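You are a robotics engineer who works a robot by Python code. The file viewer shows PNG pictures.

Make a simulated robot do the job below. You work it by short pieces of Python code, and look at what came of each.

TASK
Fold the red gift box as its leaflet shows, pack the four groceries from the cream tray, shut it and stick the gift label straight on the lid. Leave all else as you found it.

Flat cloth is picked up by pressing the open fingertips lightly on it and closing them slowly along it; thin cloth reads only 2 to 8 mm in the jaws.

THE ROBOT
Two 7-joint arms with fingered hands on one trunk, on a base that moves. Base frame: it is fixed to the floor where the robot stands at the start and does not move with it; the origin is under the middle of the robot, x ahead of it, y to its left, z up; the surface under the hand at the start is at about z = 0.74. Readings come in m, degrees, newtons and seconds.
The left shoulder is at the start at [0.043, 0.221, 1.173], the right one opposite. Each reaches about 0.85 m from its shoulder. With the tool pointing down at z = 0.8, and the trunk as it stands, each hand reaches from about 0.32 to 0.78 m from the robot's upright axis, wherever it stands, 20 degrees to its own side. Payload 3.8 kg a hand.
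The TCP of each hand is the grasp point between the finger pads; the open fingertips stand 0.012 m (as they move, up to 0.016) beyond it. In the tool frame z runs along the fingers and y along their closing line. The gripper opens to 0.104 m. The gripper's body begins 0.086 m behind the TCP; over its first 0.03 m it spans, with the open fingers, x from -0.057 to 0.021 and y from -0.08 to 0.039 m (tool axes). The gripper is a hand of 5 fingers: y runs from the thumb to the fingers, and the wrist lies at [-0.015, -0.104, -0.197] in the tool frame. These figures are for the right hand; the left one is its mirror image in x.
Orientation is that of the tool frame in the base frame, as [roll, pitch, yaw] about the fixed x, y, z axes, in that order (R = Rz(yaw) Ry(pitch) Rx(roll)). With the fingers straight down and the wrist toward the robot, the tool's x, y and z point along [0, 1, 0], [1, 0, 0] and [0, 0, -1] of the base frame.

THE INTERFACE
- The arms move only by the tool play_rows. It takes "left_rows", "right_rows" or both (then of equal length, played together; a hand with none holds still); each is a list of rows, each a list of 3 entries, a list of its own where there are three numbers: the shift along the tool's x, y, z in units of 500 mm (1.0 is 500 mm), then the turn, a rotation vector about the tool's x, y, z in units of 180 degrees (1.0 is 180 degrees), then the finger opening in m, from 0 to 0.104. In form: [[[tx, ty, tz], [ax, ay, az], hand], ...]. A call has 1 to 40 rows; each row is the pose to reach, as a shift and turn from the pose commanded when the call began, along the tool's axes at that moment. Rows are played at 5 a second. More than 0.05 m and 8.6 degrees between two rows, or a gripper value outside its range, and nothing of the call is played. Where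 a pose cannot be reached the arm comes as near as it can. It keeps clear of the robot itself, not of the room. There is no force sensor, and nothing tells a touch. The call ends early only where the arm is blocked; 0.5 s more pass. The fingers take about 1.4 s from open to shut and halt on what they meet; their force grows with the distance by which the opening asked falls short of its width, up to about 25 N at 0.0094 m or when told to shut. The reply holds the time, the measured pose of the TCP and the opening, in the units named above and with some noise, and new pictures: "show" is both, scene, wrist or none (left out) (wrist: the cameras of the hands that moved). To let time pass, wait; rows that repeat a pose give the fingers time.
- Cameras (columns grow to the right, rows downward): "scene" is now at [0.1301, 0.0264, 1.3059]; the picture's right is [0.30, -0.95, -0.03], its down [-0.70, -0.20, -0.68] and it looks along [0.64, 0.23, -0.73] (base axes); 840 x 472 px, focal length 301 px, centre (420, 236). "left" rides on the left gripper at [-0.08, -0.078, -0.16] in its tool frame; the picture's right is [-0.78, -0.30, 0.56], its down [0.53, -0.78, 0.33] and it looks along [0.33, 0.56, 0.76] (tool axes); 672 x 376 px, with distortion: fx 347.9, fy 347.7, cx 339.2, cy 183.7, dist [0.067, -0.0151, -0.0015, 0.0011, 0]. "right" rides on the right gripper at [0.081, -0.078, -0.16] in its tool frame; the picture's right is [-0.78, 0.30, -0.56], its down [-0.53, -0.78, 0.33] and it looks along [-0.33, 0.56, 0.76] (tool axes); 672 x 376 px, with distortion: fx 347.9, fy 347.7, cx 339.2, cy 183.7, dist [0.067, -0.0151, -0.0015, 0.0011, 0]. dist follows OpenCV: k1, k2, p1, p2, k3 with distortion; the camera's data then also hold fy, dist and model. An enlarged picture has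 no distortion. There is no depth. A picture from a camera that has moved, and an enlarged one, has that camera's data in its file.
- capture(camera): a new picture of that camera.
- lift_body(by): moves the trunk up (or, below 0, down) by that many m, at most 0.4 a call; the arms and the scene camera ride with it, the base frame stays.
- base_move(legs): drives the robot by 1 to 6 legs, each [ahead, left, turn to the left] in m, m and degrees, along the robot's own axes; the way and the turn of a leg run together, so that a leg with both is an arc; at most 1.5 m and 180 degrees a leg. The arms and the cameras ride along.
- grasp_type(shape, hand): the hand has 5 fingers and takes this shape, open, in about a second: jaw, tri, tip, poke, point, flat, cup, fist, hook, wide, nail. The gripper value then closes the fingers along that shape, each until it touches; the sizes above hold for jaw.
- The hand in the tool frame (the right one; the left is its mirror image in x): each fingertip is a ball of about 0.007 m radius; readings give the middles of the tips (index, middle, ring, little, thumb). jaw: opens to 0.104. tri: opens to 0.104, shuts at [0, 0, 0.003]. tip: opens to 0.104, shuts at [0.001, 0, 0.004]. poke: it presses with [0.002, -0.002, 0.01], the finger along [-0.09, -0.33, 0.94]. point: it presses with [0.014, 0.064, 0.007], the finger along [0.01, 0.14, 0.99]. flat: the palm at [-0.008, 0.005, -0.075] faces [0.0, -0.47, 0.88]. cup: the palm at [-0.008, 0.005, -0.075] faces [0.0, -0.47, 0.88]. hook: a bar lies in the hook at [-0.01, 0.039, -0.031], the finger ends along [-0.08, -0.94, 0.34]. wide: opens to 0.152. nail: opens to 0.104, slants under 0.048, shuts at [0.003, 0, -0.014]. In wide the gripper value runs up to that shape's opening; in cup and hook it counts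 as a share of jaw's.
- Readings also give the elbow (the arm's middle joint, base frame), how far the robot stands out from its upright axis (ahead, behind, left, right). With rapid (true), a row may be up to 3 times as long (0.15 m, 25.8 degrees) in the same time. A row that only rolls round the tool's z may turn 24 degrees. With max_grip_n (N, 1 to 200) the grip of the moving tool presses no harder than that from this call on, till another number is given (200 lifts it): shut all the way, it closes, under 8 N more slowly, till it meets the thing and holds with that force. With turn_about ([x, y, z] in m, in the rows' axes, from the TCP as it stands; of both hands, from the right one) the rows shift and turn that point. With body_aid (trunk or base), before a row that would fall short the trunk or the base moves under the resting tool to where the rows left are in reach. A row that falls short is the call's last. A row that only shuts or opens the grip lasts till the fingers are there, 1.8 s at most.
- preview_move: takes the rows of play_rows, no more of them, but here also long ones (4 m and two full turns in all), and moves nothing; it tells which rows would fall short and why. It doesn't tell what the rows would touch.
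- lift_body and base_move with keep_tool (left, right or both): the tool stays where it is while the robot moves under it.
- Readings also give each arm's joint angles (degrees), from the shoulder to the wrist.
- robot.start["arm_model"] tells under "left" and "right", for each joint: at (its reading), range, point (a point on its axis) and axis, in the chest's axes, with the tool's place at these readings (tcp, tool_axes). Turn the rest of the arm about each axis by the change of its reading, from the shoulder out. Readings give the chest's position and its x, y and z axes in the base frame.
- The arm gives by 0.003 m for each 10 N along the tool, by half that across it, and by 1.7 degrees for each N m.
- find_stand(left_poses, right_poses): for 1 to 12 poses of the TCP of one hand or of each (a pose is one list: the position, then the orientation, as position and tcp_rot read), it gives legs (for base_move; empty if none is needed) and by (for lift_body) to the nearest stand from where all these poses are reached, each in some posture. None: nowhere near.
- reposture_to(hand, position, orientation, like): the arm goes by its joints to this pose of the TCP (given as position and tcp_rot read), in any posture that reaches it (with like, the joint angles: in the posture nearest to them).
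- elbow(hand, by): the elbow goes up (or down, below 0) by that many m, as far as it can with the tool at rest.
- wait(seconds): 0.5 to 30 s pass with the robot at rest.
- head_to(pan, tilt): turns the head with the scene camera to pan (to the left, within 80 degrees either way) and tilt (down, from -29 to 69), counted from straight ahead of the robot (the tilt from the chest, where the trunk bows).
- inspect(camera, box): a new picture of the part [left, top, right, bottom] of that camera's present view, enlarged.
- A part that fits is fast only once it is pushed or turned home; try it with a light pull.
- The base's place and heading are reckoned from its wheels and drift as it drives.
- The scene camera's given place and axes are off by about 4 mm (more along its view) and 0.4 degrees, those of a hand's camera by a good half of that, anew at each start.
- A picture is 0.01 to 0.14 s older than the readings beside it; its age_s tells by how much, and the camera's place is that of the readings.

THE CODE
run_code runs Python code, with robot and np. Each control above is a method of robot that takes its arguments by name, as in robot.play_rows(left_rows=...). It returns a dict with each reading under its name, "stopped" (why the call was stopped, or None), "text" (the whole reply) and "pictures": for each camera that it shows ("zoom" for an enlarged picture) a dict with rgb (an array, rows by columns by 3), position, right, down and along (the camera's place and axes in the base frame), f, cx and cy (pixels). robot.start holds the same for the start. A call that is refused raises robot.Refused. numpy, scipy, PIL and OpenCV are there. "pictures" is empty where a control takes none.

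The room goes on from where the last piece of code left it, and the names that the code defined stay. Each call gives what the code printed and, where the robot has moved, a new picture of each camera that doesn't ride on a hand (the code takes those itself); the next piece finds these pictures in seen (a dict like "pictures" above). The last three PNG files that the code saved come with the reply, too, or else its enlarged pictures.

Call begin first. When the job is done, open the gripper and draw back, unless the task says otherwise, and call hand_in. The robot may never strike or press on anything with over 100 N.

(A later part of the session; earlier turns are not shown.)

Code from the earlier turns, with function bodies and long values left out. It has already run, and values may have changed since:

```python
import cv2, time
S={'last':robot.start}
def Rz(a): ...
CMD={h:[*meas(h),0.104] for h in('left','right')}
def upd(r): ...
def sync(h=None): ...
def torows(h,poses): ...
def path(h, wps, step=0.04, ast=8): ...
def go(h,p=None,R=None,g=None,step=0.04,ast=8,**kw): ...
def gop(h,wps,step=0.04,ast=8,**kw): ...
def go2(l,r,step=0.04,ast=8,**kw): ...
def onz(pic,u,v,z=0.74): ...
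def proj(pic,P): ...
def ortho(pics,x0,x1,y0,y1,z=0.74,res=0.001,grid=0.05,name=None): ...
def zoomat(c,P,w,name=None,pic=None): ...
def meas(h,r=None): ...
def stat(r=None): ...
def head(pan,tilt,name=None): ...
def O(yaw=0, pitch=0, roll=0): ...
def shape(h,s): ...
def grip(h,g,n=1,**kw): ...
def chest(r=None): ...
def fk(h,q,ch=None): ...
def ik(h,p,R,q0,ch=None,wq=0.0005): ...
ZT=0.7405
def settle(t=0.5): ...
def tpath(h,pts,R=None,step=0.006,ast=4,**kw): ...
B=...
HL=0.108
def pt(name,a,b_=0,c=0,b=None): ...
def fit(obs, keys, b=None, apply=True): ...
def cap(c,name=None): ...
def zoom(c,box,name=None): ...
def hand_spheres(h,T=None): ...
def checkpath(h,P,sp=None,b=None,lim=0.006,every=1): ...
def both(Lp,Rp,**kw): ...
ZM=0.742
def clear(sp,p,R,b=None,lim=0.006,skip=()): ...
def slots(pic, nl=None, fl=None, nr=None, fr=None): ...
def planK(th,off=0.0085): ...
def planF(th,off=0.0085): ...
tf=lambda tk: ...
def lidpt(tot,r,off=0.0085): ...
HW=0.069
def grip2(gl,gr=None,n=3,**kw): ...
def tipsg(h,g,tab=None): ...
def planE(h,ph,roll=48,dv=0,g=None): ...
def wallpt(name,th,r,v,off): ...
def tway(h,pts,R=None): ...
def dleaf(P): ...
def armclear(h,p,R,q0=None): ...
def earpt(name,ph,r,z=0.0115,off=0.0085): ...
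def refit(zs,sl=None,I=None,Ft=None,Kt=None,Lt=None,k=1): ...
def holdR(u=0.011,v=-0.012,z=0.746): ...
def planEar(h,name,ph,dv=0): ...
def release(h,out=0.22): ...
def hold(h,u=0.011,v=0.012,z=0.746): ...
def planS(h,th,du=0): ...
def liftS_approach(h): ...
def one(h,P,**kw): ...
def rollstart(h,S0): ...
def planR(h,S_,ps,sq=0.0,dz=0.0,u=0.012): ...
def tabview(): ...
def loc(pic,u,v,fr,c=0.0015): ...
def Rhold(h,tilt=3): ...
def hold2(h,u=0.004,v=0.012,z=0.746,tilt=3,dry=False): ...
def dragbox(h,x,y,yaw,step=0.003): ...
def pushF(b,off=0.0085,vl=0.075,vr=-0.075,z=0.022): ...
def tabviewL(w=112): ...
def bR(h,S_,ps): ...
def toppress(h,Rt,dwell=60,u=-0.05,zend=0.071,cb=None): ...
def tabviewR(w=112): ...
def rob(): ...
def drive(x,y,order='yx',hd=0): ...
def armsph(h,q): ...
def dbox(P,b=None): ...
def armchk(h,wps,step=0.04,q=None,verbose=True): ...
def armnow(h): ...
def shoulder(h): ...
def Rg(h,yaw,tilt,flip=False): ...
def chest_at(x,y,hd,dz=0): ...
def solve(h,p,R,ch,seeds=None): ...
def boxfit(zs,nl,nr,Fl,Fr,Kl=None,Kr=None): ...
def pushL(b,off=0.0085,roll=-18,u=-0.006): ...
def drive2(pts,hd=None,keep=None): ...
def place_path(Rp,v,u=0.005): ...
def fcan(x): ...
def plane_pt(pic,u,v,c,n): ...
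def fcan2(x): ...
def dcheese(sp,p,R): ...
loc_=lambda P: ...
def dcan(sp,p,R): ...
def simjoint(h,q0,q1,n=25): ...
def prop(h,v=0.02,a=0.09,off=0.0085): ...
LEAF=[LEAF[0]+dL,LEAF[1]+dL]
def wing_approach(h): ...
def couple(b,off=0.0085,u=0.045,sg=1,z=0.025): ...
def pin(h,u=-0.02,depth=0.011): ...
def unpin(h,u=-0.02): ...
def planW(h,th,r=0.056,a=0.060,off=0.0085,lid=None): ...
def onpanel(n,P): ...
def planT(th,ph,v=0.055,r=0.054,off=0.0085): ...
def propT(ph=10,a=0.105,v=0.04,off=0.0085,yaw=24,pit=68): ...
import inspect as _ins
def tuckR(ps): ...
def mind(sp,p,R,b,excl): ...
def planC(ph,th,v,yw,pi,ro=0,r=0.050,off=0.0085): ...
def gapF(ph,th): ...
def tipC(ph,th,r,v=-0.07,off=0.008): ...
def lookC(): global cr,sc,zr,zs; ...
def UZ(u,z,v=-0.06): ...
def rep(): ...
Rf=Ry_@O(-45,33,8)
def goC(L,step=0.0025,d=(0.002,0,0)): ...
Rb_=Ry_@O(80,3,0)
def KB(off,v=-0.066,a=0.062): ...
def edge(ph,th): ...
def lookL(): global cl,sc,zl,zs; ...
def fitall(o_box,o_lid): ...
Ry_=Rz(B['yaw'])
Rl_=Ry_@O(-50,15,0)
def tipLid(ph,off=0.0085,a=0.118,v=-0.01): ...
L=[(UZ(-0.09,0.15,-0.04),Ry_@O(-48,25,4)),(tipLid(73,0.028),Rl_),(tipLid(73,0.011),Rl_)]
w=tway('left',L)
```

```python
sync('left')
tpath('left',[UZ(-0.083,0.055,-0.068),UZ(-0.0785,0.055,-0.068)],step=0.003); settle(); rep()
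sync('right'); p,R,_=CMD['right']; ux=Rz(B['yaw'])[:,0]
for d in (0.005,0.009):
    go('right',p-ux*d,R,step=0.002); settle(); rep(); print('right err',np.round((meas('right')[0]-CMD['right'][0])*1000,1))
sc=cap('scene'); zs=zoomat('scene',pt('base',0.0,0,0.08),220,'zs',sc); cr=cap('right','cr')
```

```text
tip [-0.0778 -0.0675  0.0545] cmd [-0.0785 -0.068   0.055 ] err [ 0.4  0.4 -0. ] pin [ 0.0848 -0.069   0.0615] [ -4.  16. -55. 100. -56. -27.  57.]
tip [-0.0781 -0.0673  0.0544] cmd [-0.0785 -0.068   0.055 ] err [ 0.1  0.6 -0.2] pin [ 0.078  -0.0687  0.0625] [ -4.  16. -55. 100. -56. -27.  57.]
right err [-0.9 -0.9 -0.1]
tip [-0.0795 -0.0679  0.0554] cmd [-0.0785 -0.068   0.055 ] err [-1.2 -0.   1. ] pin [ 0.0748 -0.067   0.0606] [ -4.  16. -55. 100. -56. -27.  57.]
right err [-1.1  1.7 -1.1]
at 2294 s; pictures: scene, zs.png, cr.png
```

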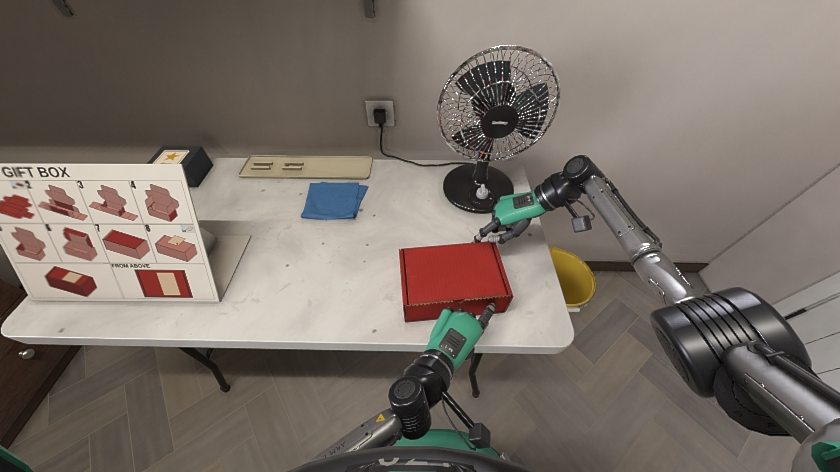

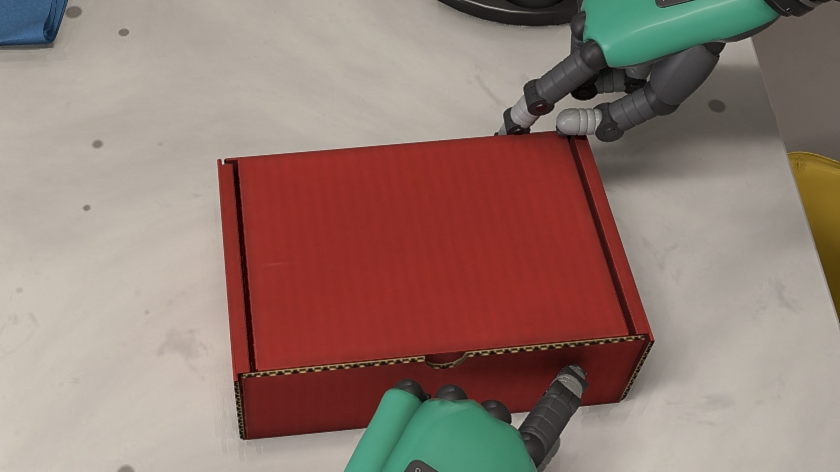

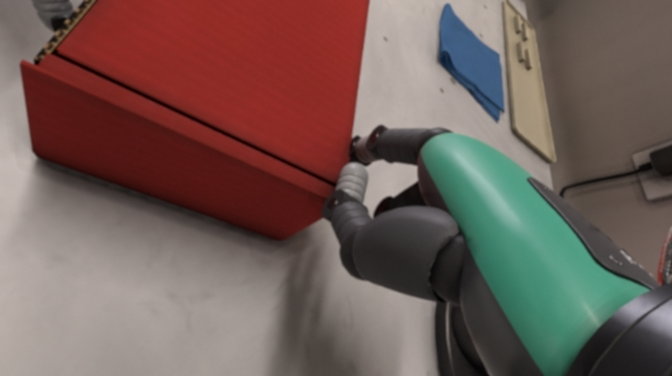

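```python
p,R,_=CMD['right']; pl,Rl2,_=CMD['left']
go2((pl-ux*0.012,Rl2),(p+ux*0.012,R),step=0.003); settle()
B.update(K=90,lid=90,tuck=88)
Lr=[(pt('base',0.105,-0.09,0.10),Rb_),(pt('base',0.06,-0.16,0.13),Ry_@O(70,10)),(pt('base',-0.03,-0.19,0.13),Ry_@O(60,25))]
w=tway('right',Lr); checkpath('right',path('right',w,0.01,5),lim=0.006)
gop('right',w,step=0.02,ast=6)
Ll=[(UZ(-0.115,0.09,-0.05),Rf),(UZ(-0.10,0.15,0.06),Ry_@O(-45,30,0)),(UZ(-0.04,0.14,0.19),Ry_@O(-55,28,0))]
w=tway('left',Ll); checkpath('left',path('left',w,0.01,5),lim=0.006); armchk('left',w,step=0.02)
gop('left',w,step=0.02,ast=6); settle(2); stat()
sc=cap('scene'); zs=zoomat('scene',pt('base',0.0,0,0.06),180,'zs',sc)
cr=cap('right'); zr=zoomat('right',pt('base',0,0,0.06),300,'zr',cr)
cl=cap('left'); zl=zoomat('left',pt('base',0,0,0.06),300,'zl',cl)
```

```text
ikerr 0.0  leaf arm 248 hand 229  box arm 173 hand 21 q [ -9.  75. -32. 123. -19.   3.  67.] elb [0.09 0.26 1.14]
left [ 0.4126 -0.0821  0.8525] [  0.1 -28.  -49.9] g 0.0958 err mm [-1.4  0.4 -0.2] ang 0.2 J [-11.1, 75.2, -30.1, 123.2, -18.0, 2.9, 66.2] elb [0.09 0.26 1.14]
right [ 0.469  -0.5687  0.8444] [ -0.1 -25.   64.8] g 0.096 err mm [-1.7 -0.2 -1.2] ang 0.2 J [3.5, 38.1, 8.9, 82.4, 99.2, -79.3, -85.0] elb [ 0.09 -0.64  1.01]
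t 2305.1 stopped None chest [ 0.035 -0.236  1.234]
at 2305 s; pictures: scene, zs.png, zr.png, zl.png
```

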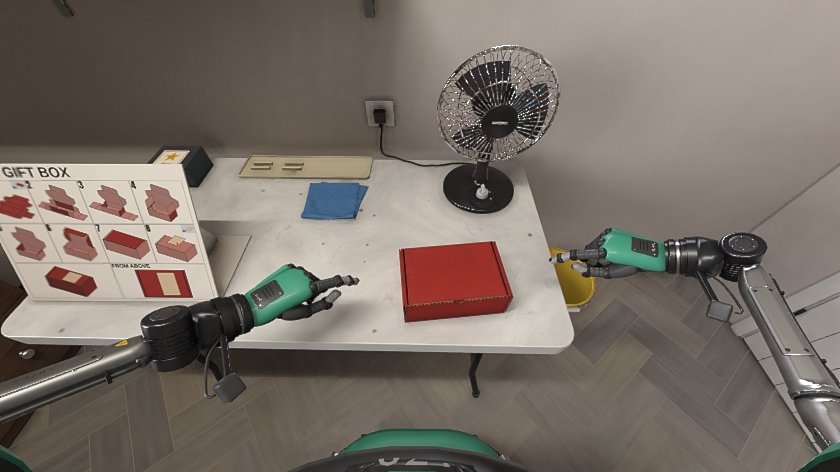

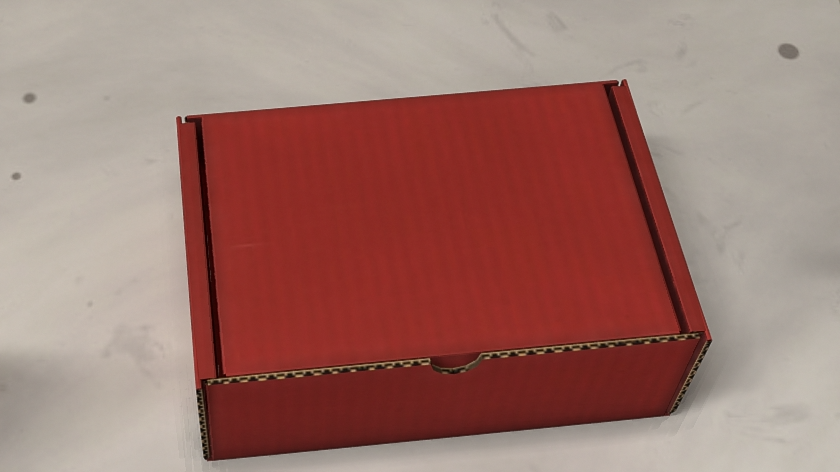

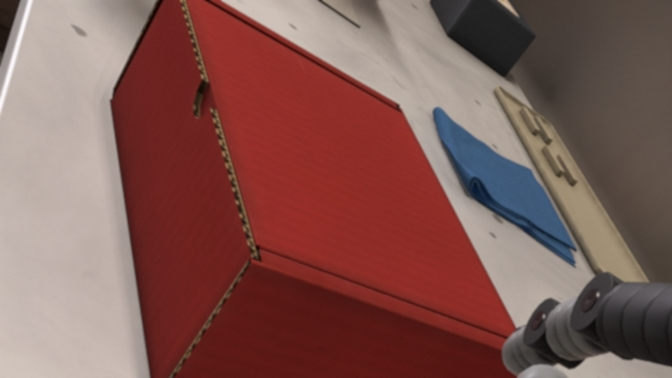

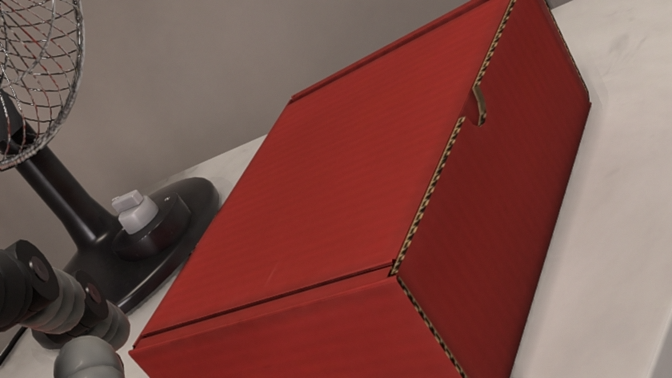

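```python
fit([(zs,207,460,'base',-HW-0.0015,HL+0.0015),(zs,674,414,'base',-HW-0.0015,-HL-0.0015),(zs,711,340,'SR',0.0765,-0.0705),(zs,178,118,'SL',0.0765,-0.0705),(zs,626,80,'SR',0.0765,0.0705),(zr,252,261,'SR',0.0765,-0.0705),(zl,397,276,'SL',0.0765,0.0705),(zl,130,351,'SL',0.0765,-0.0705),(zl,591,103,'base',-HW-0.0015,-HL-0.0015)],['x','y','yaw'])
sc=head(40,36,'sc')
```

```text
{'x': 0.4938, 'y': -0.3206, 'yaw': 4.425} resid mm [0.6 0.9 1.4 1.9 1.9 1.9 1.7 1.3 1.5]
at 2307 s; pictures: scene, sc.png
```

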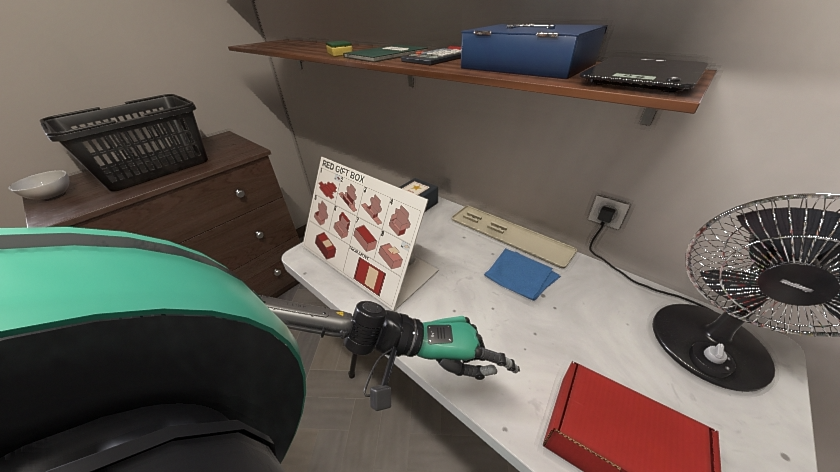

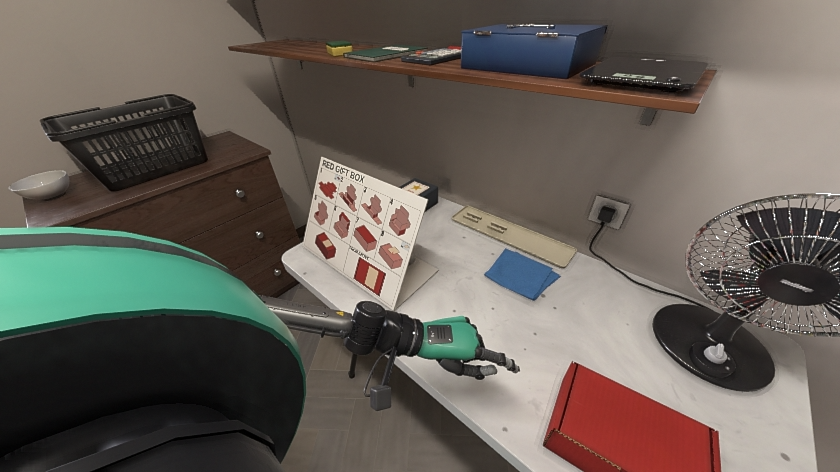

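```python
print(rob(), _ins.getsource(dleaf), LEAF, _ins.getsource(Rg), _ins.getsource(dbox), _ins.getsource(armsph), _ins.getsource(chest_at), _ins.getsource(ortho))
r=rob()
wl=[(np.array([0.36,-0.03,0.86]),O(-25,30))]; wr=[(np.array([0.37,-0.53,0.87]),O(30,30))]
armchk('left',wl); armchk('right',wr)
print(robot.preview_move(left_rows=torows('left',path('left',wl)))['text'][:200]); print(robot.preview_move(right_rows=torows('right',path('right',wr)))['text'][:200])
```

```text
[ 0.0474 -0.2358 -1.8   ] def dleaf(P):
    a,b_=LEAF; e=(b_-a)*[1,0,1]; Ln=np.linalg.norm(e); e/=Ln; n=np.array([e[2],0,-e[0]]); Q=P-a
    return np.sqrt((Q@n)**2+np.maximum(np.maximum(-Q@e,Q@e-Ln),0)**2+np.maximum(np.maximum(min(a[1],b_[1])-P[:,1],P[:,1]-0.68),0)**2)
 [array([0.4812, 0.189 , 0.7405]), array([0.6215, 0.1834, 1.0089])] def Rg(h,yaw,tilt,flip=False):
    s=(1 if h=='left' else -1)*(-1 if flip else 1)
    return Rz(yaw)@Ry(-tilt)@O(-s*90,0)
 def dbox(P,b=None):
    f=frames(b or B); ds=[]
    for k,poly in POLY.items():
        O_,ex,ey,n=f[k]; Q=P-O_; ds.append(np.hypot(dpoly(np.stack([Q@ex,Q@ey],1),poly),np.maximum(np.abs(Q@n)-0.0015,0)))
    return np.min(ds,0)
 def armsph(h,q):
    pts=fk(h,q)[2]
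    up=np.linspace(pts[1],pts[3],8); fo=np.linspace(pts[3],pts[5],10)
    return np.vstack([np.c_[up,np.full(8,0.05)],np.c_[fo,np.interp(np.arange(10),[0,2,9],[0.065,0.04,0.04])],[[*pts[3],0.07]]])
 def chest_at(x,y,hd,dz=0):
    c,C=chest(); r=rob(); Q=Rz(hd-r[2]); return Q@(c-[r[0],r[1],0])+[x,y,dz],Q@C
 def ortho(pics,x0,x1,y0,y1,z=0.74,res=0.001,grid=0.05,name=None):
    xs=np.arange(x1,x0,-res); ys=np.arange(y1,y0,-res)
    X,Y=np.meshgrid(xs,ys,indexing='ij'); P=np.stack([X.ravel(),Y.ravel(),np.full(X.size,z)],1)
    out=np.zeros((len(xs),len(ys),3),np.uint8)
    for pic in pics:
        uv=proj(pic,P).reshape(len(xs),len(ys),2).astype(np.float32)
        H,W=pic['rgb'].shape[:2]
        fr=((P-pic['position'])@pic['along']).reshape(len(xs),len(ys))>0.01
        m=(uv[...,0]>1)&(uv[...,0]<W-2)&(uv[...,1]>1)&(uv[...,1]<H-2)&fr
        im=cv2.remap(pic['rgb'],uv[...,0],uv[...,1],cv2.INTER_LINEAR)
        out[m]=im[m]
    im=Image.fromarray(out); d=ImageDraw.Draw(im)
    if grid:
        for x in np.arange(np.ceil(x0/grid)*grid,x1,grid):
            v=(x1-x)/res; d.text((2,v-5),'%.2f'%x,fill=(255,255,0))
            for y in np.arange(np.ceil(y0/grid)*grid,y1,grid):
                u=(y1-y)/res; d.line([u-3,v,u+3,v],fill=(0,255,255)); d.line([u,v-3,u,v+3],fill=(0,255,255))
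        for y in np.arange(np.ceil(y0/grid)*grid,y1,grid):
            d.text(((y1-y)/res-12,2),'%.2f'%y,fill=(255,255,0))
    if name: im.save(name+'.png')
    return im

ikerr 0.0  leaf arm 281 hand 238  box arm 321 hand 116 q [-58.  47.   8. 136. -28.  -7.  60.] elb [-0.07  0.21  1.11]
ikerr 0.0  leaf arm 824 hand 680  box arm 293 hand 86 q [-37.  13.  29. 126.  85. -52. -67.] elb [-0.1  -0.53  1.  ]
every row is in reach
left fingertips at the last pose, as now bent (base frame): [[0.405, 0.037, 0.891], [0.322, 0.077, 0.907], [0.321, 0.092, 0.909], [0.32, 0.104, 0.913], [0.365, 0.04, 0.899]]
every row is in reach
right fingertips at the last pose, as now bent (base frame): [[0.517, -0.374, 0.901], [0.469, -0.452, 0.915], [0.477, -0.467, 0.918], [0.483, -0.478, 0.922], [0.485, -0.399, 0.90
at 2307 s; pictures: scene
```

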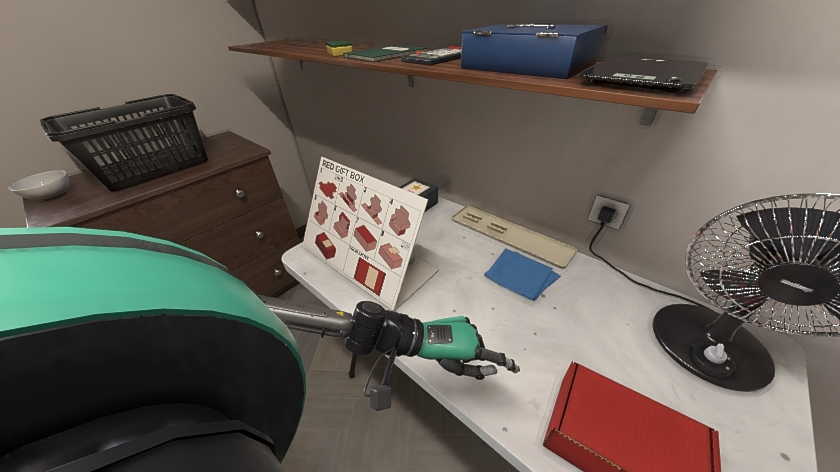

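```python
wl=[(np.array([0.385,-0.03,0.86]),O(-25,30))]; wr=[(np.array([0.39,-0.53,0.88]),O(30,30))]
go2(wl[0],wr[0],step=0.03); settle(); stat()
drive2([(-0.01,-0.236),(-0.01,0.26)])
sc=head(10,38,'sc')
```

```text
left [ 0.3832 -0.0301  0.86  ] [  0.  -30.1 -25.1] g 0.0958 err mm [-1.8 -0.1  0. ] ang 0.1 J [-51.7, 50.6, 5.3, 133.7, -23.2, -8.7, 58.8] elb [-0.05  0.22  1.1 ]
right [ 0.3885 -0.5293  0.8784] [  0.1 -30.   29.9] g 0.096 err mm [-1.5  0.7 -1.6] ang 0.1 J [-35.6, 17.9, 27.0, 125.7, 84.7, -48.4, -62.3] elb [-0.09 -0.56  1.01]
t 2308.7 stopped None chest [ 0.035 -0.236  1.235]
robot [-0.012  0.26  -2.2  ]
at 2315 s; pictures: scene, sc.png
```

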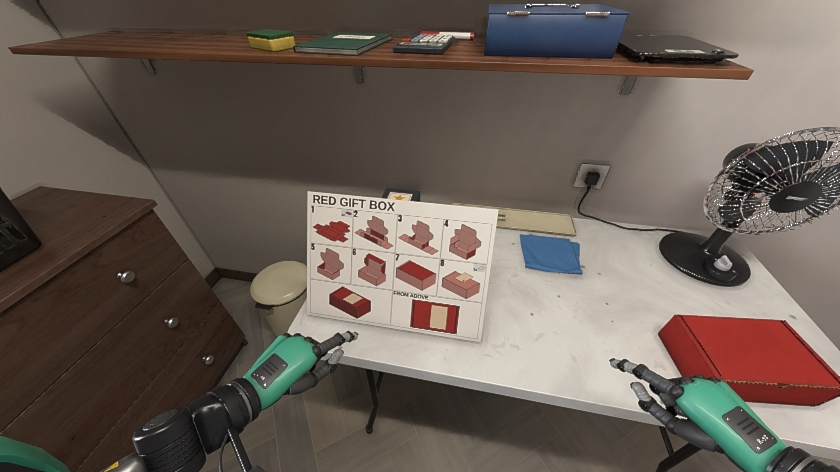

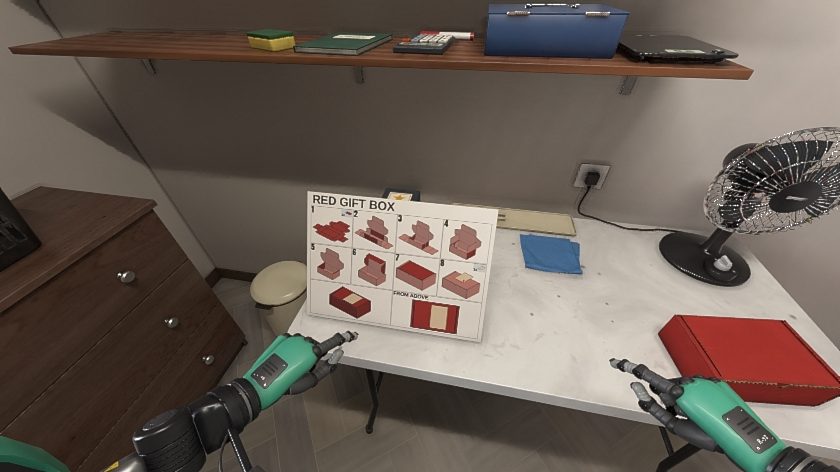

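```python
za=zoom('scene',[300,185,510,345],'za')
zb=zoom('scene',[380,255,500,345],'zb')
zc=zoom('scene',[300,270,400,330],'zc')
```

```text
at 2315 s; pictures: za.png, zb.png, zc.png
```

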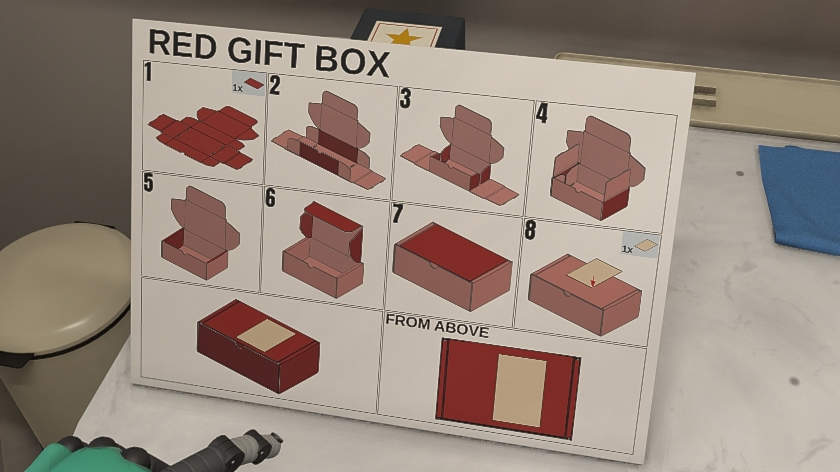

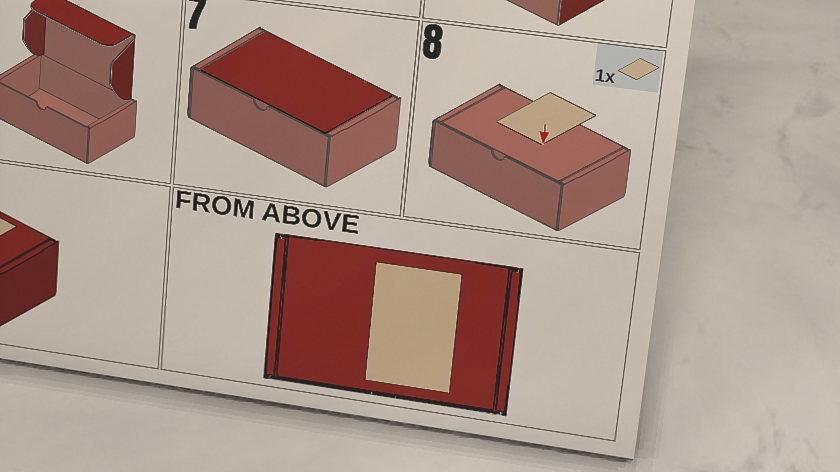

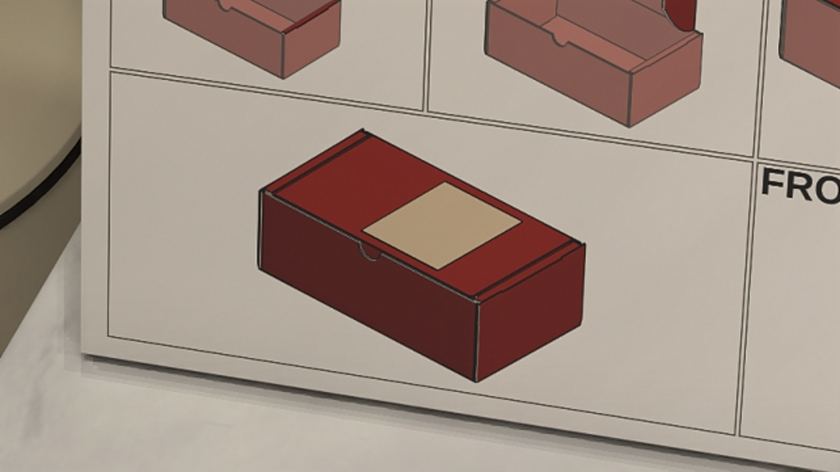

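```python
zb2=zoom('scene',[400,290,480,340],'zb2')
H=cv2.getPerspectiveTransform(np.float32([[276,234],[523,269],[506,415],[264,377]]),np.float32([[0.0705,0.110],[0.0705,-0.110],[-0.0705,-0.110],[-0.0705,0.110]]))
Q=cv2.perspectiveTransform(np.float32([[[376,263],[461,275],[449,392],[366,379]]]),H)[0]; print(np.round(Q,4),Q.mean(0))
# iso picture: top face
H2=cv2.getPerspectiveTransform(np.float32([[362,128],[586,243],[479,302],[259,190]]),np.float32([[0.0705,0.110],[0.0705,-0.110],[-0.0705,-0.110],[-0.0705,0.110]]))
Q=cv2.perspectiveTransform(np.float32([[[445,181],[523,221],[438,271],[361,231]]]),H2)[0]; print(np.round(Q,4),Q.mean(0))
print('leaf bottom',onz(za,642,464,ZT),onz(za,131,383,ZT))
for nm,uv in (('TR',(695,72)),('TL',(133,19))): print(nm,onz(za,*uv,1.009))
print('box',proj(sc,np.array([pt('SL',0.0765,-0.0705),pt('SL',0.0765,0.0705)])),onz(sc,675,315,ZM+0.0765),pt('SL',0.0765,-0.0705))
```

```text
[[ 0.0564  0.0183]
 [ 0.0566 -0.0572]
 [-0.0569 -0.0578]
 [-0.0568  0.0171]] [-0.0001 -0.0199]
[[ 0.058   0.0196]
 [ 0.058  -0.0572]
 [-0.0577 -0.0592]
 [-0.0567  0.0185]] [ 0.0004 -0.0196]
leaf bottom [0.4734 0.1909 0.7405] [0.4913 0.614  0.7405]
TR [0.6189 0.1855 1.009 ]
TL [0.635  0.6019 1.009 ]
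box [[670.7862 311.1639]
 [714.4375 377.163 ]] [ 0.5465 -0.2117  0.8185] [ 0.5558 -0.2075  0.8185]
at 2315 s; pictures: zb2.png
```

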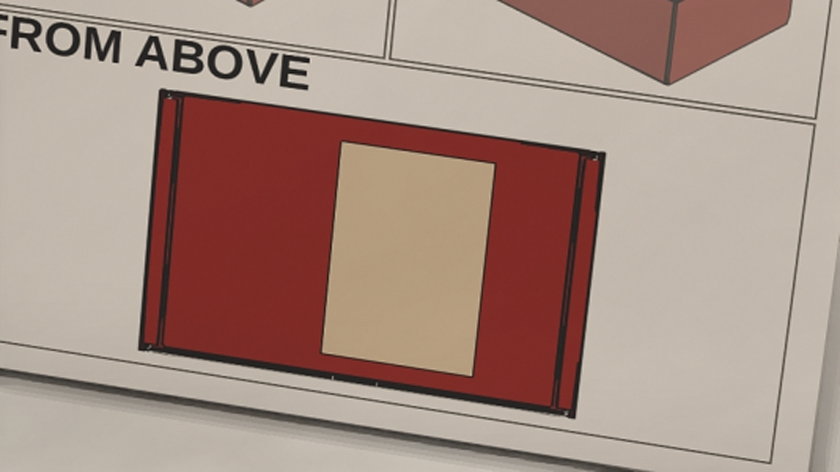

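```python
LEAF[0][:]=[0.474,0.190,0.7405]; LEAF[1][:]=[0.619,0.185,1.009]
def RU(yaw,t=0,roll=0): return O(yaw,90-t)@Rz(180+roll)
def RDn(yaw,t=30): return O(yaw,90-t)
PG=np.array([0.835,0.462,0.816])
seeds=[[40,40,-20,60,-60,-30,-60],[40,40,-20,60,60,-30,60],[40,40,-20,60,-90,30,0],[40,40,-20,60,90,30,150],[40,40,-20,60,0,-30,-150]]
print(chest()[0],rob())
for (x,y,hd,dz) in ((0.13,0.10,55,-0.07),(0.13,0.15,45,-0.07),(0.13,0.2,60,0),(0.13,0.1,70,-0.07)):
    ch=chest_at(x,y,hd,dz)
    for nm,R in (('U30',RU(30,10)),('U45',RU(45,5)),('U60',RU(60,0)),('D45',RDn(45,32)),('D60',RDn(60,32))):
        out=[]
        for sd in seeds:
            s_=solve('right',PG,R,ch,seeds=[sd])
            if s_[1]<1 and not any(np.abs(s_[0]-o_[0]).max()<40 for o_ in out): out.append(s_)
        for s_ in out[:2]: print((x,y,hd,dz),nm,s_[0],s_[3],s_[5],s_[6])
        if not out: print((x,y,hd,dz),nm,'none')
```

```text
[-0.0236  0.261   1.2352] [-0.0122  0.2598 -2.2   ]
(0.13, 0.1, 55, -0.07) U30 [  44.   25.  -31.   62.    9.  -57. -135.] d 0.563 [0.53 0.09 0.97] leaf -39 box 272
(0.13, 0.1, 55, -0.07) U30 [ 54. -21.  56.  62. -45. -43. 172.] d 0.563 [0.39 0.23 1.  ] leaf -25 box 363
(0.13, 0.1, 55, -0.07) U45 [  44.   39.  -46.   67.   25.  -42. -139.] d 0.550 [0.56 0.04 1.  ] leaf -17 box 240
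(0.13, 0.1, 55, -0.07) U45 [ 34.   0.  18.  67.  -2. -49. 171.] d 0.550 [0.44 0.13 0.93] leaf -40 box 299
(0.13, 0.1, 55, -0.07) U60 [  89.   45. -130.   65.   -2.   -8.  -65.] d 0.554 [0.61 0.07 1.13] leaf 10 box 350
(0.13, 0.1, 55, -0.07) U60 [ 31.  11.  12.  65.  27. -46. 151.] d 0.554 [0.47 0.09 0.92] leaf -31 box 255
(0.13, 0.1, 55, -0.07) D45 [26. 11.  7. 57. -0. 14.  7.] d 0.573 [0.45 0.08 0.91] leaf -25 box 240
(0.13, 0.1, 55, -0.07) D45 [ 29.   2.  23.  57. -45.  17.  36.] d 0.573 [0.43 0.11 0.91] leaf -37 box 271
(0.13, 0.1, 55, -0.07) D60 [ 31.  27. -14.  49.  -3.  24.  33.] d 0.590 [0.51 0.05 0.94] leaf 26 box 218
(0.13, 0.1, 55, -0.07) D60 [ 30.  16.   9.  49. -44.  28.  53.] d 0.590 [0.48 0.07 0.93] leaf 8 box 239
(0.13, 0.15, 45, -0.07) U30 [  46.   20.  -35.   61.   10.  -56. -139.] d 0.565 [0.51 0.1  0.97] leaf -32 box 282
(0.13, 0.15, 45, -0.07) U30 [ 48. -23.  42.  61. -37. -46. 172.] d 0.564 [0.39 0.23 0.98] leaf -27 box 374
(0.13, 0.15, 45, -0.07) U45 [  48.   33.  -50.   66.   27.  -40. -146.] d 0.553 [0.54 0.05 0.99] leaf -29 box 247
(0.13, 0.15, 45, -0.07) U45 [ 35.  -2.  11.  66.   1. -49. 168.] d 0.553 [0.43 0.14 0.93] leaf -37 box 310
(0.13, 0.15, 45, -0.07) U60 [  89.   37. -131.   63.  -16.   -5.  -51.] d 0.560 [0.59 0.08 1.12] leaf 0 box 353
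(0.13, 0.15, 45, -0.07) U60 [ 34.  10.   3.  63.  32. -45. 149.] d 0.560 [0.46 0.1  0.93] leaf -36 box 265
(0.13, 0.15, 45, -0.07) D45 [29. 10. -4. 55. -1. 15. 12.] d 0.578 [0.45 0.09 0.92] leaf -31 box 249
(0.13, 0.15, 45, -0.07) D45 [ 30.   1.  14.  55. -45.  18.  39.] d 0.578 [0.42 0.12 0.91] leaf -34 box 281
(0.13, 0.15, 45, -0.07) D60 [ 37.  23. -22.  44.  -8.  27.  38.] d 0.597 [0.5  0.06 0.95] leaf 13 box 238
(0.13, 0.15, 45, -0.07) D60 [  55.   36.  -80.   44. -112.  -37. -172.] d 0.597 [0.55 0.05 1.01] leaf 24 box 257
(0.13, 0.2, 60, 0) U30 [  27.   51.  -41.   79.   16.  -48. -114.] d 0.518 [0.57 0.09 1.06] leaf -36 box 320
(0.13, 0.2, 60, 0) U30 [ 26.  -9.  40.  79. -15. -49. 172.] d 0.518 [0.38 0.24 0.97] leaf -26 box 422
(0.13, 0.2, 60, 0) U45 [  35.   62.  -62.   79.   15.  -28. -107.] d 0.515 [0.6  0.07 1.11] leaf -10 box 339
(0.13, 0.2, 60, 0) U45 [ 20.  -3.  38.  79.  10. -47. 150.] d 0.515 [0.39 0.2  0.96] leaf -33 box 380
(0.13, 0.2, 60, 0) U60 [ 47.  67. -83.  74. -23.  -8. -70.] d 0.531 [0.61 0.07 1.13] leaf 11 box 359
(0.13, 0.2, 60, 0) U60 [ 11.  16.  24.  74.  43. -43. 139.] d 0.531 [0.45 0.12 0.96] leaf -28 box 302
(0.13, 0.2, 60, 0) D45 [ 9. 18. 13. 61.  2. 24. 15.] d 0.564 [0.45 0.11 0.96] leaf -33 box 290
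(0.13, 0.2, 60, 0) D45 [ 13.   7.  32.  61. -40.  28.  39.] d 0.564 [0.42 0.15 0.95] leaf -27 box 328
(0.13, 0.2, 60, 0) D60 [12. 32. -1. 50. -2. 36. 33.] d 0.586 [0.5  0.1  0.99] leaf -6 box 286
(0.13, 0.2, 60, 0) D60 [  26.   52.  -56.   50. -116.  -47. -172.] d 0.586 [0.57 0.09 1.05] leaf 2 box 313
(0.13, 0.1, 70, -0.07) U30 [  27.   51.  -28.   80.   19.  -59. -120.] d 0.514 [0.59 0.07 1.  ] leaf -27 box 267
(0.13, 0.1, 70, -0.07) U30 [ 27.   4.  28.  80. 164.  61.  12.] d 0.514 [0.43 0.17 0.91] leaf -29 box 332
(0.13, 0.1, 70, -0.07) U45 [  30.   66.  -46.   83.   25.  -39. -117.] d 0.503 [0.62 0.04 1.05] leaf -5 box 277
(0.13, 0.1, 70, -0.07) U45 [ 26.   0.  40.  83.  -1. -55. 162.] d 0.503 [0.41 0.17 0.9 ] leaf -36 box 331
(0.13, 0.1, 70, -0.07) U60 [  50.   74.  -78.   81.   20.  -15. -107.] d 0.512 [0.63 0.03 1.09] leaf 23 box 309
(0.13, 0.1, 70, -0.07) U60 [ 18.  12.  34.  81.  28. -52. 148.] d 0.512 [0.45 0.11 0.9 ] leaf -32 box 270
(0.13, 0.1, 70, -0.07) D45 [10. 15. 23. 73.  4. 10.  8.] d 0.534 [0.45 0.07 0.89] leaf -22 box 232
(0.13, 0.1, 70, -0.07) D45 [ 14.   8.  33.  73. -44.  13.  45.] d 0.534 [0.43 0.1  0.88] leaf -38 box 260
(0.13, 0.1, 70, -0.07) D60 [ 6. 35.  7. 66.  6. 20. 29.] d 0.553 [0.52 0.03 0.93] leaf 37 box 198
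(0.13, 0.1, 70, -0.07) D60 [ 10.  23.  24.  66. -40.  24.  58.] d 0.553 [0.48 0.06 0.9 ] leaf 16 box 222
at 2315 s; pictures: none, as the robot has not moved
```

```python
def elbow_ring(h,p,R,ch,q0):
    q,e,a=ik(h,p,R,q0,ch,wq=0.002); pts=fk(h,q,ch)[2]; Sh,El,Wr=pts[1],pts[3],pts[5]
    ax=(Wr-Sh)/np.linalg.norm(Wr-Sh); c=Sh+ax*((El-Sh)@ax); rad=np.linalg.norm(El-c)
    dn=np.array([0,0,-1.]); dn-=ax*(dn@ax); dn/=np.linalg.norm(dn); rt=np.cross(ax,[0,0,1.]); rt/=np.linalg.norm(rt)
    out=[]
    for an in (0,20,40,60,80,100):
        E=c+rad*(dn*np.cos(np.radians(an))+rt*np.sin(np.radians(an)))
        A=np.vstack([np.c_[np.linspace(Sh,E,8),np.full(8,0.05)],np.c_[np.linspace(E,Wr,14),np.interp(np.arange(14),[0,3,13],[0.065,0.04,0.04])]])
        out.append(int(1000*(dleaf(A[:,:3])-A[:,3]).min()))
    return round(e,1),round(float(np.linalg.norm(Wr-Sh)),3),out,q.round()
for (x,y,hd,dz) in ((0.15,0.0,80,-0.07),(0.15,-0.04,80,-0.12),(0.19,0.0,90,-0.07),(0.19,-0.06,90,-0.07),(0.19,-0.10,90,-0.12),(0.21,-0.12,90,-0.12)):
    ch=chest_at(x,y,hd,dz)
    for nm,R in (('U45',RU(45,5)),('U55',RU(55,3)),('U65',RU(65,0)),('U80',RU(80,0))):
        print((x,y,hd,dz),nm,*elbow_ring('right',PG,R,ch,[30,60,-46,70,25,-39,-117]))
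print({k:v for k,v in S['last'].items() if 'stand' in k or 'out' in k})
```

```text
(0.15, 0.0, 80, -0.07) U45 0.0 0.525 [-39, -22, -4, 5, 6, 10] [  31.   64.  -43.   76.   25.  -42. -114.]
(0.15, 0.0, 80, -0.07) U55 0.0 0.525 [-29, -5, 13, 24, 26, 25] [  29.   68.  -45.   76.   29.  -30. -121.]
(0.15, 0.0, 80, -0.07) U65 0.0 0.532 [-13, 14, 33, 44, 46, 44] [  31.   72.  -53.   74.   36.  -15. -129.]
(0.15, 0.0, 80, -0.07) U80 0.0 0.556 [7, 34, 55, 65, 68, 68] [ 63.  75. -96.  65.  -5.  10. -84.]
(0.15, -0.04, 80, -0.12) U45 0.0 0.534 [-36, -8, 8, 16, 16, 9] [  41.   60.  -43.   73.   29.  -48. -123.]
(0.15, -0.04, 80, -0.12) U55 0.0 0.531 [-16, 9, 27, 35, 35, 29] [  38.   65.  -45.   74.   36.  -37. -132.]
(0.15, -0.04, 80, -0.12) U65 0.0 0.535 [4, 30, 48, 56, 56, 50] [  38.   69.  -49.   73.   49.  -24. -146.]
(0.15, -0.04, 80, -0.12) U80 7.4 0.541 [18, 45, 63, 71, 72, 66] [  86.   73. -116.   70.   90.   -5. -172.]
(0.19, 0.0, 90, -0.07) U45 0.0 0.477 [-35, -11, 11, 24, 27, 34] [ 19.  83. -48.  91.  21. -42. -86.]
(0.19, 0.0, 90, -0.07) U55 0.0 0.476 [-29, 4, 27, 39, 42, 45] [ 18.  88. -53.  91.  13. -30. -81.]
(0.19, 0.0, 90, -0.07) U65 0.0 0.484 [-11, 22, 45, 57, 61, 61] [ 19.  90. -58.  89.  -9. -19. -64.]
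(0.19, 0.0, 90, -0.07) U80 0.1 0.509 [7, 44, 68, 82, 87, 90] [  20.   91.  -62.   82.   80.    8. -162.]
(0.19, -0.06, 90, -0.07) U45 0.0 0.518 [-34, -5, 12, 22, 24, 28] [  26.   70.  -42.   79.   23.  -45. -103.]
(0.19, -0.06, 90, -0.07) U55 0.0 0.515 [-14, 11, 31, 40, 42, 42] [  22.   75.  -43.   80.   24.  -33. -105.]
(0.19, -0.06, 90, -0.07) U65 0.0 0.519 [4, 31, 50, 60, 62, 61] [  17.   77.  -42.   78.   20.  -19. -106.]
(0.19, -0.06, 90, -0.07) U80 0.0 0.539 [26, 55, 75, 85, 89, 90] [  50.   82.  -85.   71.   15.    3. -100.]
(0.19, -0.1, 90, -0.12) U45 0.0 0.529 [-20, 7, 24, 32, 31, 26] [  35.   66.  -41.   75.   28.  -51. -114.]
(0.19, -0.1, 90, -0.12) U55 0.0 0.523 [0, 25, 43, 50, 50, 44] [  32.   72.  -42.   77.   33.  -39. -119.]
(0.19, -0.1, 90, -0.12) U65 0.0 0.524 [21, 47, 63, 72, 72, 66] [  30.   76.  -46.   76.   38.  -24. -125.]
(0.19, -0.1, 90, -0.12) U80 2.5 0.538 [42, 69, 87, 94, 95, 91] [  71.   81.  -98.   72.   88.   -7. -172.]
(0.21, -0.12, 90, -0.12) U45 0.0 0.534 [-11, 14, 30, 38, 37, 32] [  39.   62.  -42.   73.   26.  -53. -115.]
(0.21, -0.12, 90, -0.12) U55 0.0 0.527 [8, 33, 49, 56, 56, 51] [  35.   67.  -42.   76.   30.  -42. -120.]
(0.21, -0.12, 90, -0.12) U65 0.0 0.526 [30, 55, 71, 78, 78, 73] [  32.   72.  -45.   76.   35.  -28. -126.]
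(0.21, -0.12, 90, -0.12) U80 0.5 0.542 [55, 81, 97, 105, 105, 102] [  61.   78.  -84.   70.   85.  -10. -172.]
{'stands out': [0.4, 0.381, 0.528, 0.457]}
at 2315 s; pictures: none, as the robot has not moved
```

```python
s1=head(0,69,'s1'); s2=head(-50,69,'s2')
ortho([s1,s2],-0.45,0.7,-0.6,0.8,z=0.0,res=0.002,grid=0.1,name='or')
print(rob())
```

```text
[-0.0122  0.2598 -2.2   ]
at 2318 s; pictures: scene, s1.png, s2.png, or.png
```

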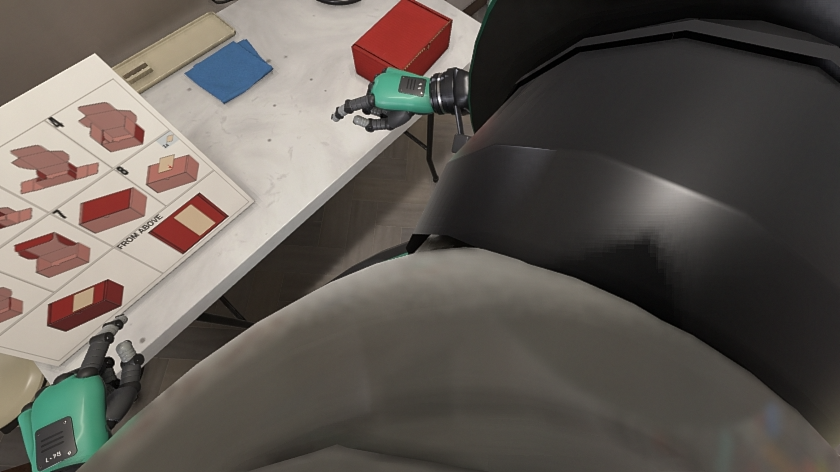

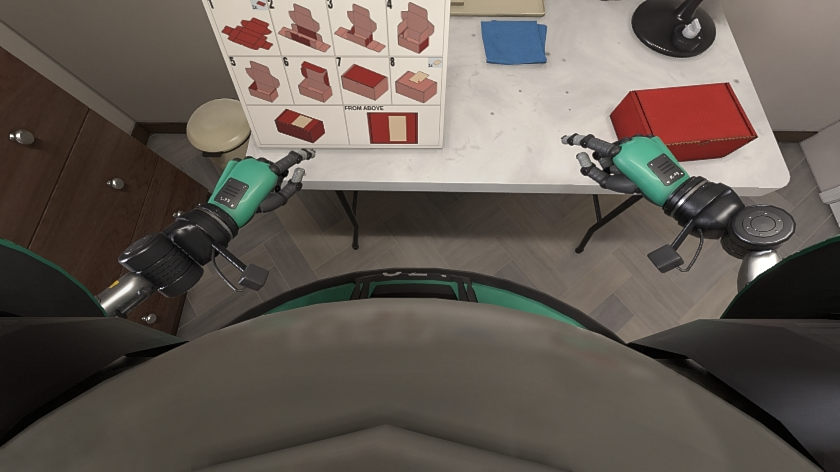

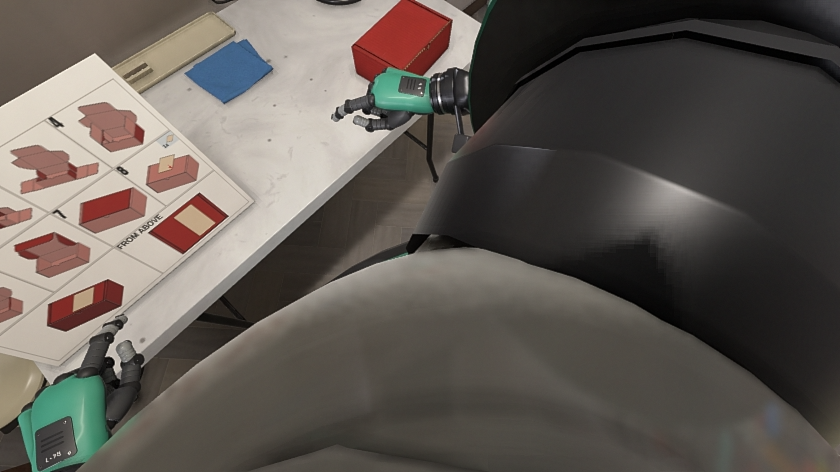

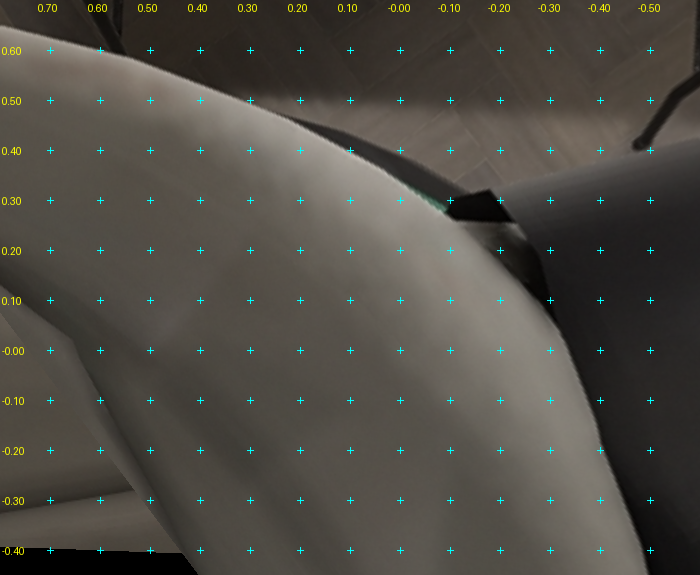

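```python
for (x,y,hd,dz) in ((0.16,0.01,85,0.0),(0.16,0.01,85,-0.04),(0.16,0.01,85,-0.08),(0.17,0.01,95,0.0),(0.17,0.01,95,0.03)):
    ch=chest_at(x,y,hd,dz)
    for nm,R in (('U70',RU(70,0)),('U80',RU(80,0)),('U90',RU(90,0))):
        print((x,y,hd,dz),nm,*elbow_ring('right',PG,R,ch,[30,60,-46,70,25,-39,-117]))
head(0,45)
drive2([(-0.01,0.02)])
shape('right','tip'); grip('right',0.03); settle(); stat(); print(np.round(S['last']['right_fingertips'],4))
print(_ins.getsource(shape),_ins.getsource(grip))
```

```text
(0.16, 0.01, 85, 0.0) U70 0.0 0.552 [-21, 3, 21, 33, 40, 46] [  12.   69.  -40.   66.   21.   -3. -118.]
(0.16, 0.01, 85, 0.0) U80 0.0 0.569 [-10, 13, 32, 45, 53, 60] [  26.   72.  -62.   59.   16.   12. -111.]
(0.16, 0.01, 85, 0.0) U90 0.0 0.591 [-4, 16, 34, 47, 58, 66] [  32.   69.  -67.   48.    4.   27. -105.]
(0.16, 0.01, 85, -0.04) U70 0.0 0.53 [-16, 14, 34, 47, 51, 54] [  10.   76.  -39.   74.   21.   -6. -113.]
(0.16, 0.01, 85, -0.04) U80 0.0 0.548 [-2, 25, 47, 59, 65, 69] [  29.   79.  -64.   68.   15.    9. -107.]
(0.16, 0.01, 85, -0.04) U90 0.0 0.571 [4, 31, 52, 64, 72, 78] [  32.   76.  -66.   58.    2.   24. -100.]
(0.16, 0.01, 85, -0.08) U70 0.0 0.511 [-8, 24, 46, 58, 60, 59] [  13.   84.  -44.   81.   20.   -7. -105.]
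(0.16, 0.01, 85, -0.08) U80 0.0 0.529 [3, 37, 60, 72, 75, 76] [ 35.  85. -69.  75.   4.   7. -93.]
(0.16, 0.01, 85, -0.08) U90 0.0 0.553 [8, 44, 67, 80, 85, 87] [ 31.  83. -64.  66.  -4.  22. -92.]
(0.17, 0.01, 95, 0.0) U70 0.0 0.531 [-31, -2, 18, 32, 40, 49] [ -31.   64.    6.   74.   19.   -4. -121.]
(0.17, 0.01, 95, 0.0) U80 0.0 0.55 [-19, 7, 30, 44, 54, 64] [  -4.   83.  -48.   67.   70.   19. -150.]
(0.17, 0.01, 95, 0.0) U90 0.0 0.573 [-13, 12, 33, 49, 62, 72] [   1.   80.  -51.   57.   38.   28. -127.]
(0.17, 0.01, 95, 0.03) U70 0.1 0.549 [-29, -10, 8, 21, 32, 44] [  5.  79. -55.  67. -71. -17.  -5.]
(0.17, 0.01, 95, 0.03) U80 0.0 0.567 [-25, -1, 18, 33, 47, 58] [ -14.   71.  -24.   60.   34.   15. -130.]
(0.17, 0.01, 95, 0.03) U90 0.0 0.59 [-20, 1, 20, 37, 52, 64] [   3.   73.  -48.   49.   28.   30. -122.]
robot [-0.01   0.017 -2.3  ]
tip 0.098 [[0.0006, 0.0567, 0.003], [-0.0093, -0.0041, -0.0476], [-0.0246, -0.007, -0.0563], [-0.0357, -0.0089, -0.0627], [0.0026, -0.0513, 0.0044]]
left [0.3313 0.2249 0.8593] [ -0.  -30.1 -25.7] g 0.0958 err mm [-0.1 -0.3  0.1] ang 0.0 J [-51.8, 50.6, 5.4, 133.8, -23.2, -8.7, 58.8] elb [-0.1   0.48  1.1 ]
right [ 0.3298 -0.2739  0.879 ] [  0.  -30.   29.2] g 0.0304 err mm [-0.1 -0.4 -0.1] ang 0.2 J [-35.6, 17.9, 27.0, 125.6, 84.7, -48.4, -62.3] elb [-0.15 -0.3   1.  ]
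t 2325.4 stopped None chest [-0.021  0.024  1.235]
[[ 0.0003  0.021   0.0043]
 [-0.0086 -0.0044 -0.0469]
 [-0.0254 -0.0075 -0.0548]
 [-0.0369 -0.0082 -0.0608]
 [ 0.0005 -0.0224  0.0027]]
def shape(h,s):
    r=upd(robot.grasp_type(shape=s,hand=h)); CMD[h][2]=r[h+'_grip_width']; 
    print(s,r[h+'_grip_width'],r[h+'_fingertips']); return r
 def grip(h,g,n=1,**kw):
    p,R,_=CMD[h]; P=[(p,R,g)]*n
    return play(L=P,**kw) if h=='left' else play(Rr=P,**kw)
at 2325 s; pictures: scene
```

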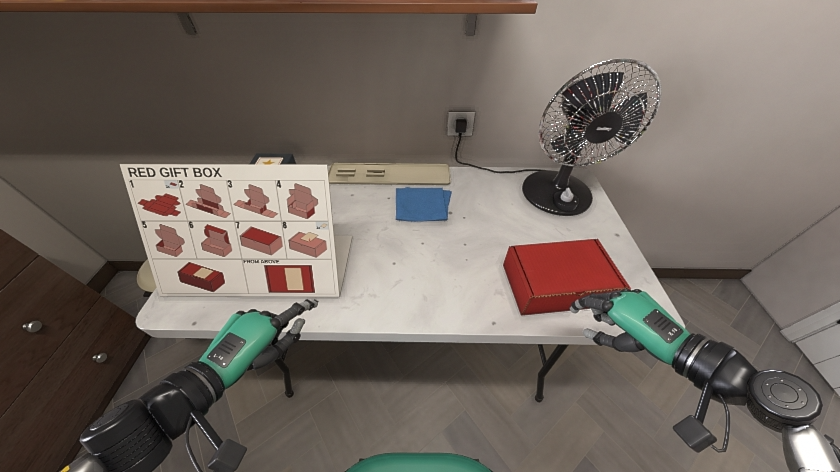

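```python
pl,Rl2,_=CMD['left']; p,R,_=CMD['right']
go2((pl+[0,0,0.03],Rl2),(p+[0.03,0.05,0.08],O(25,45)),step=0.03); settle()
r=upd(robot.lift_body(by=-0.08)); settle(); sync(); stat()
spr=hand_spheres('right')
for P,R in ((np.array([0.56,-0.06,0.93]),RU(25,5)),(np.array([0.58,-0.04,0.90]),RU(35,0))):
    for sd in ([10,50,-20,90,20,-20,-120],[10,40,0,90,-60,-20,-40]):
        q1,e,a=ik('right',P,R,sd,wq=0.002); print(q1.round(),round(e,1),round(a,1),np.round(fk('right',q1)[2][3],2)); o=simjoint('right',S['last']['right_joint angles'],q1)
```

```text
left [0.3308 0.2263 0.8113] [  0.1 -30.  -25.9] g 0.0958 err mm [0. 0. 0.] ang 0.0 J [-57.7, 46.4, 15.0, 141.7, -0.6, -8.5, 35.2] elb [-0.11  0.46  1.04]
right [ 0.3594 -0.2245  0.8799] [ -0.1 -45.2  24.9] g 0.0304 err mm [0. 0. 0.] ang 0.0 J [-36.9, 12.4, 23.8, 138.0, 91.5, -36.4, -66.5] elb [-0.15 -0.27  0.93]
t 2329.3 stopped None chest [0.001 0.022 1.157]
[  41.   37.  -45.  117.   29.  -67. -151.] 0.0 0.0 [ 0.18 -0.36  0.96]
tool range [ 0.36 -0.22  0.88] [ 0.56 -0.04  0.93] leaf/box/table [0.21  0.055 0.116]
[  31.   25.  -32.  117. -156.   73.   17.] 0.0 0.0 [ 0.15 -0.32  0.91]
tool range [ 0.36 -0.28  0.88] [0.56 0.02 1.1 ] leaf/box/table [0.168 0.043 0.11 ]
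[  41.   38.  -48.  109.   36.  -50. -163.] 0.0 0.0 [ 0.18 -0.37  0.96]
tool range [ 0.36 -0.22  0.88] [ 0.58 -0.03  0.9 ] leaf/box/table [0.194 0.048 0.103]
[  29.   25.  -32.  109. -147.   58.    2.] 0.0 0.0 [ 0.15 -0.32  0.91]
tool range [ 0.36 -0.28  0.87] [0.58 0.   1.05] leaf/box/table [0.165 0.031 0.102]
at 2329 s; pictures: scene
```

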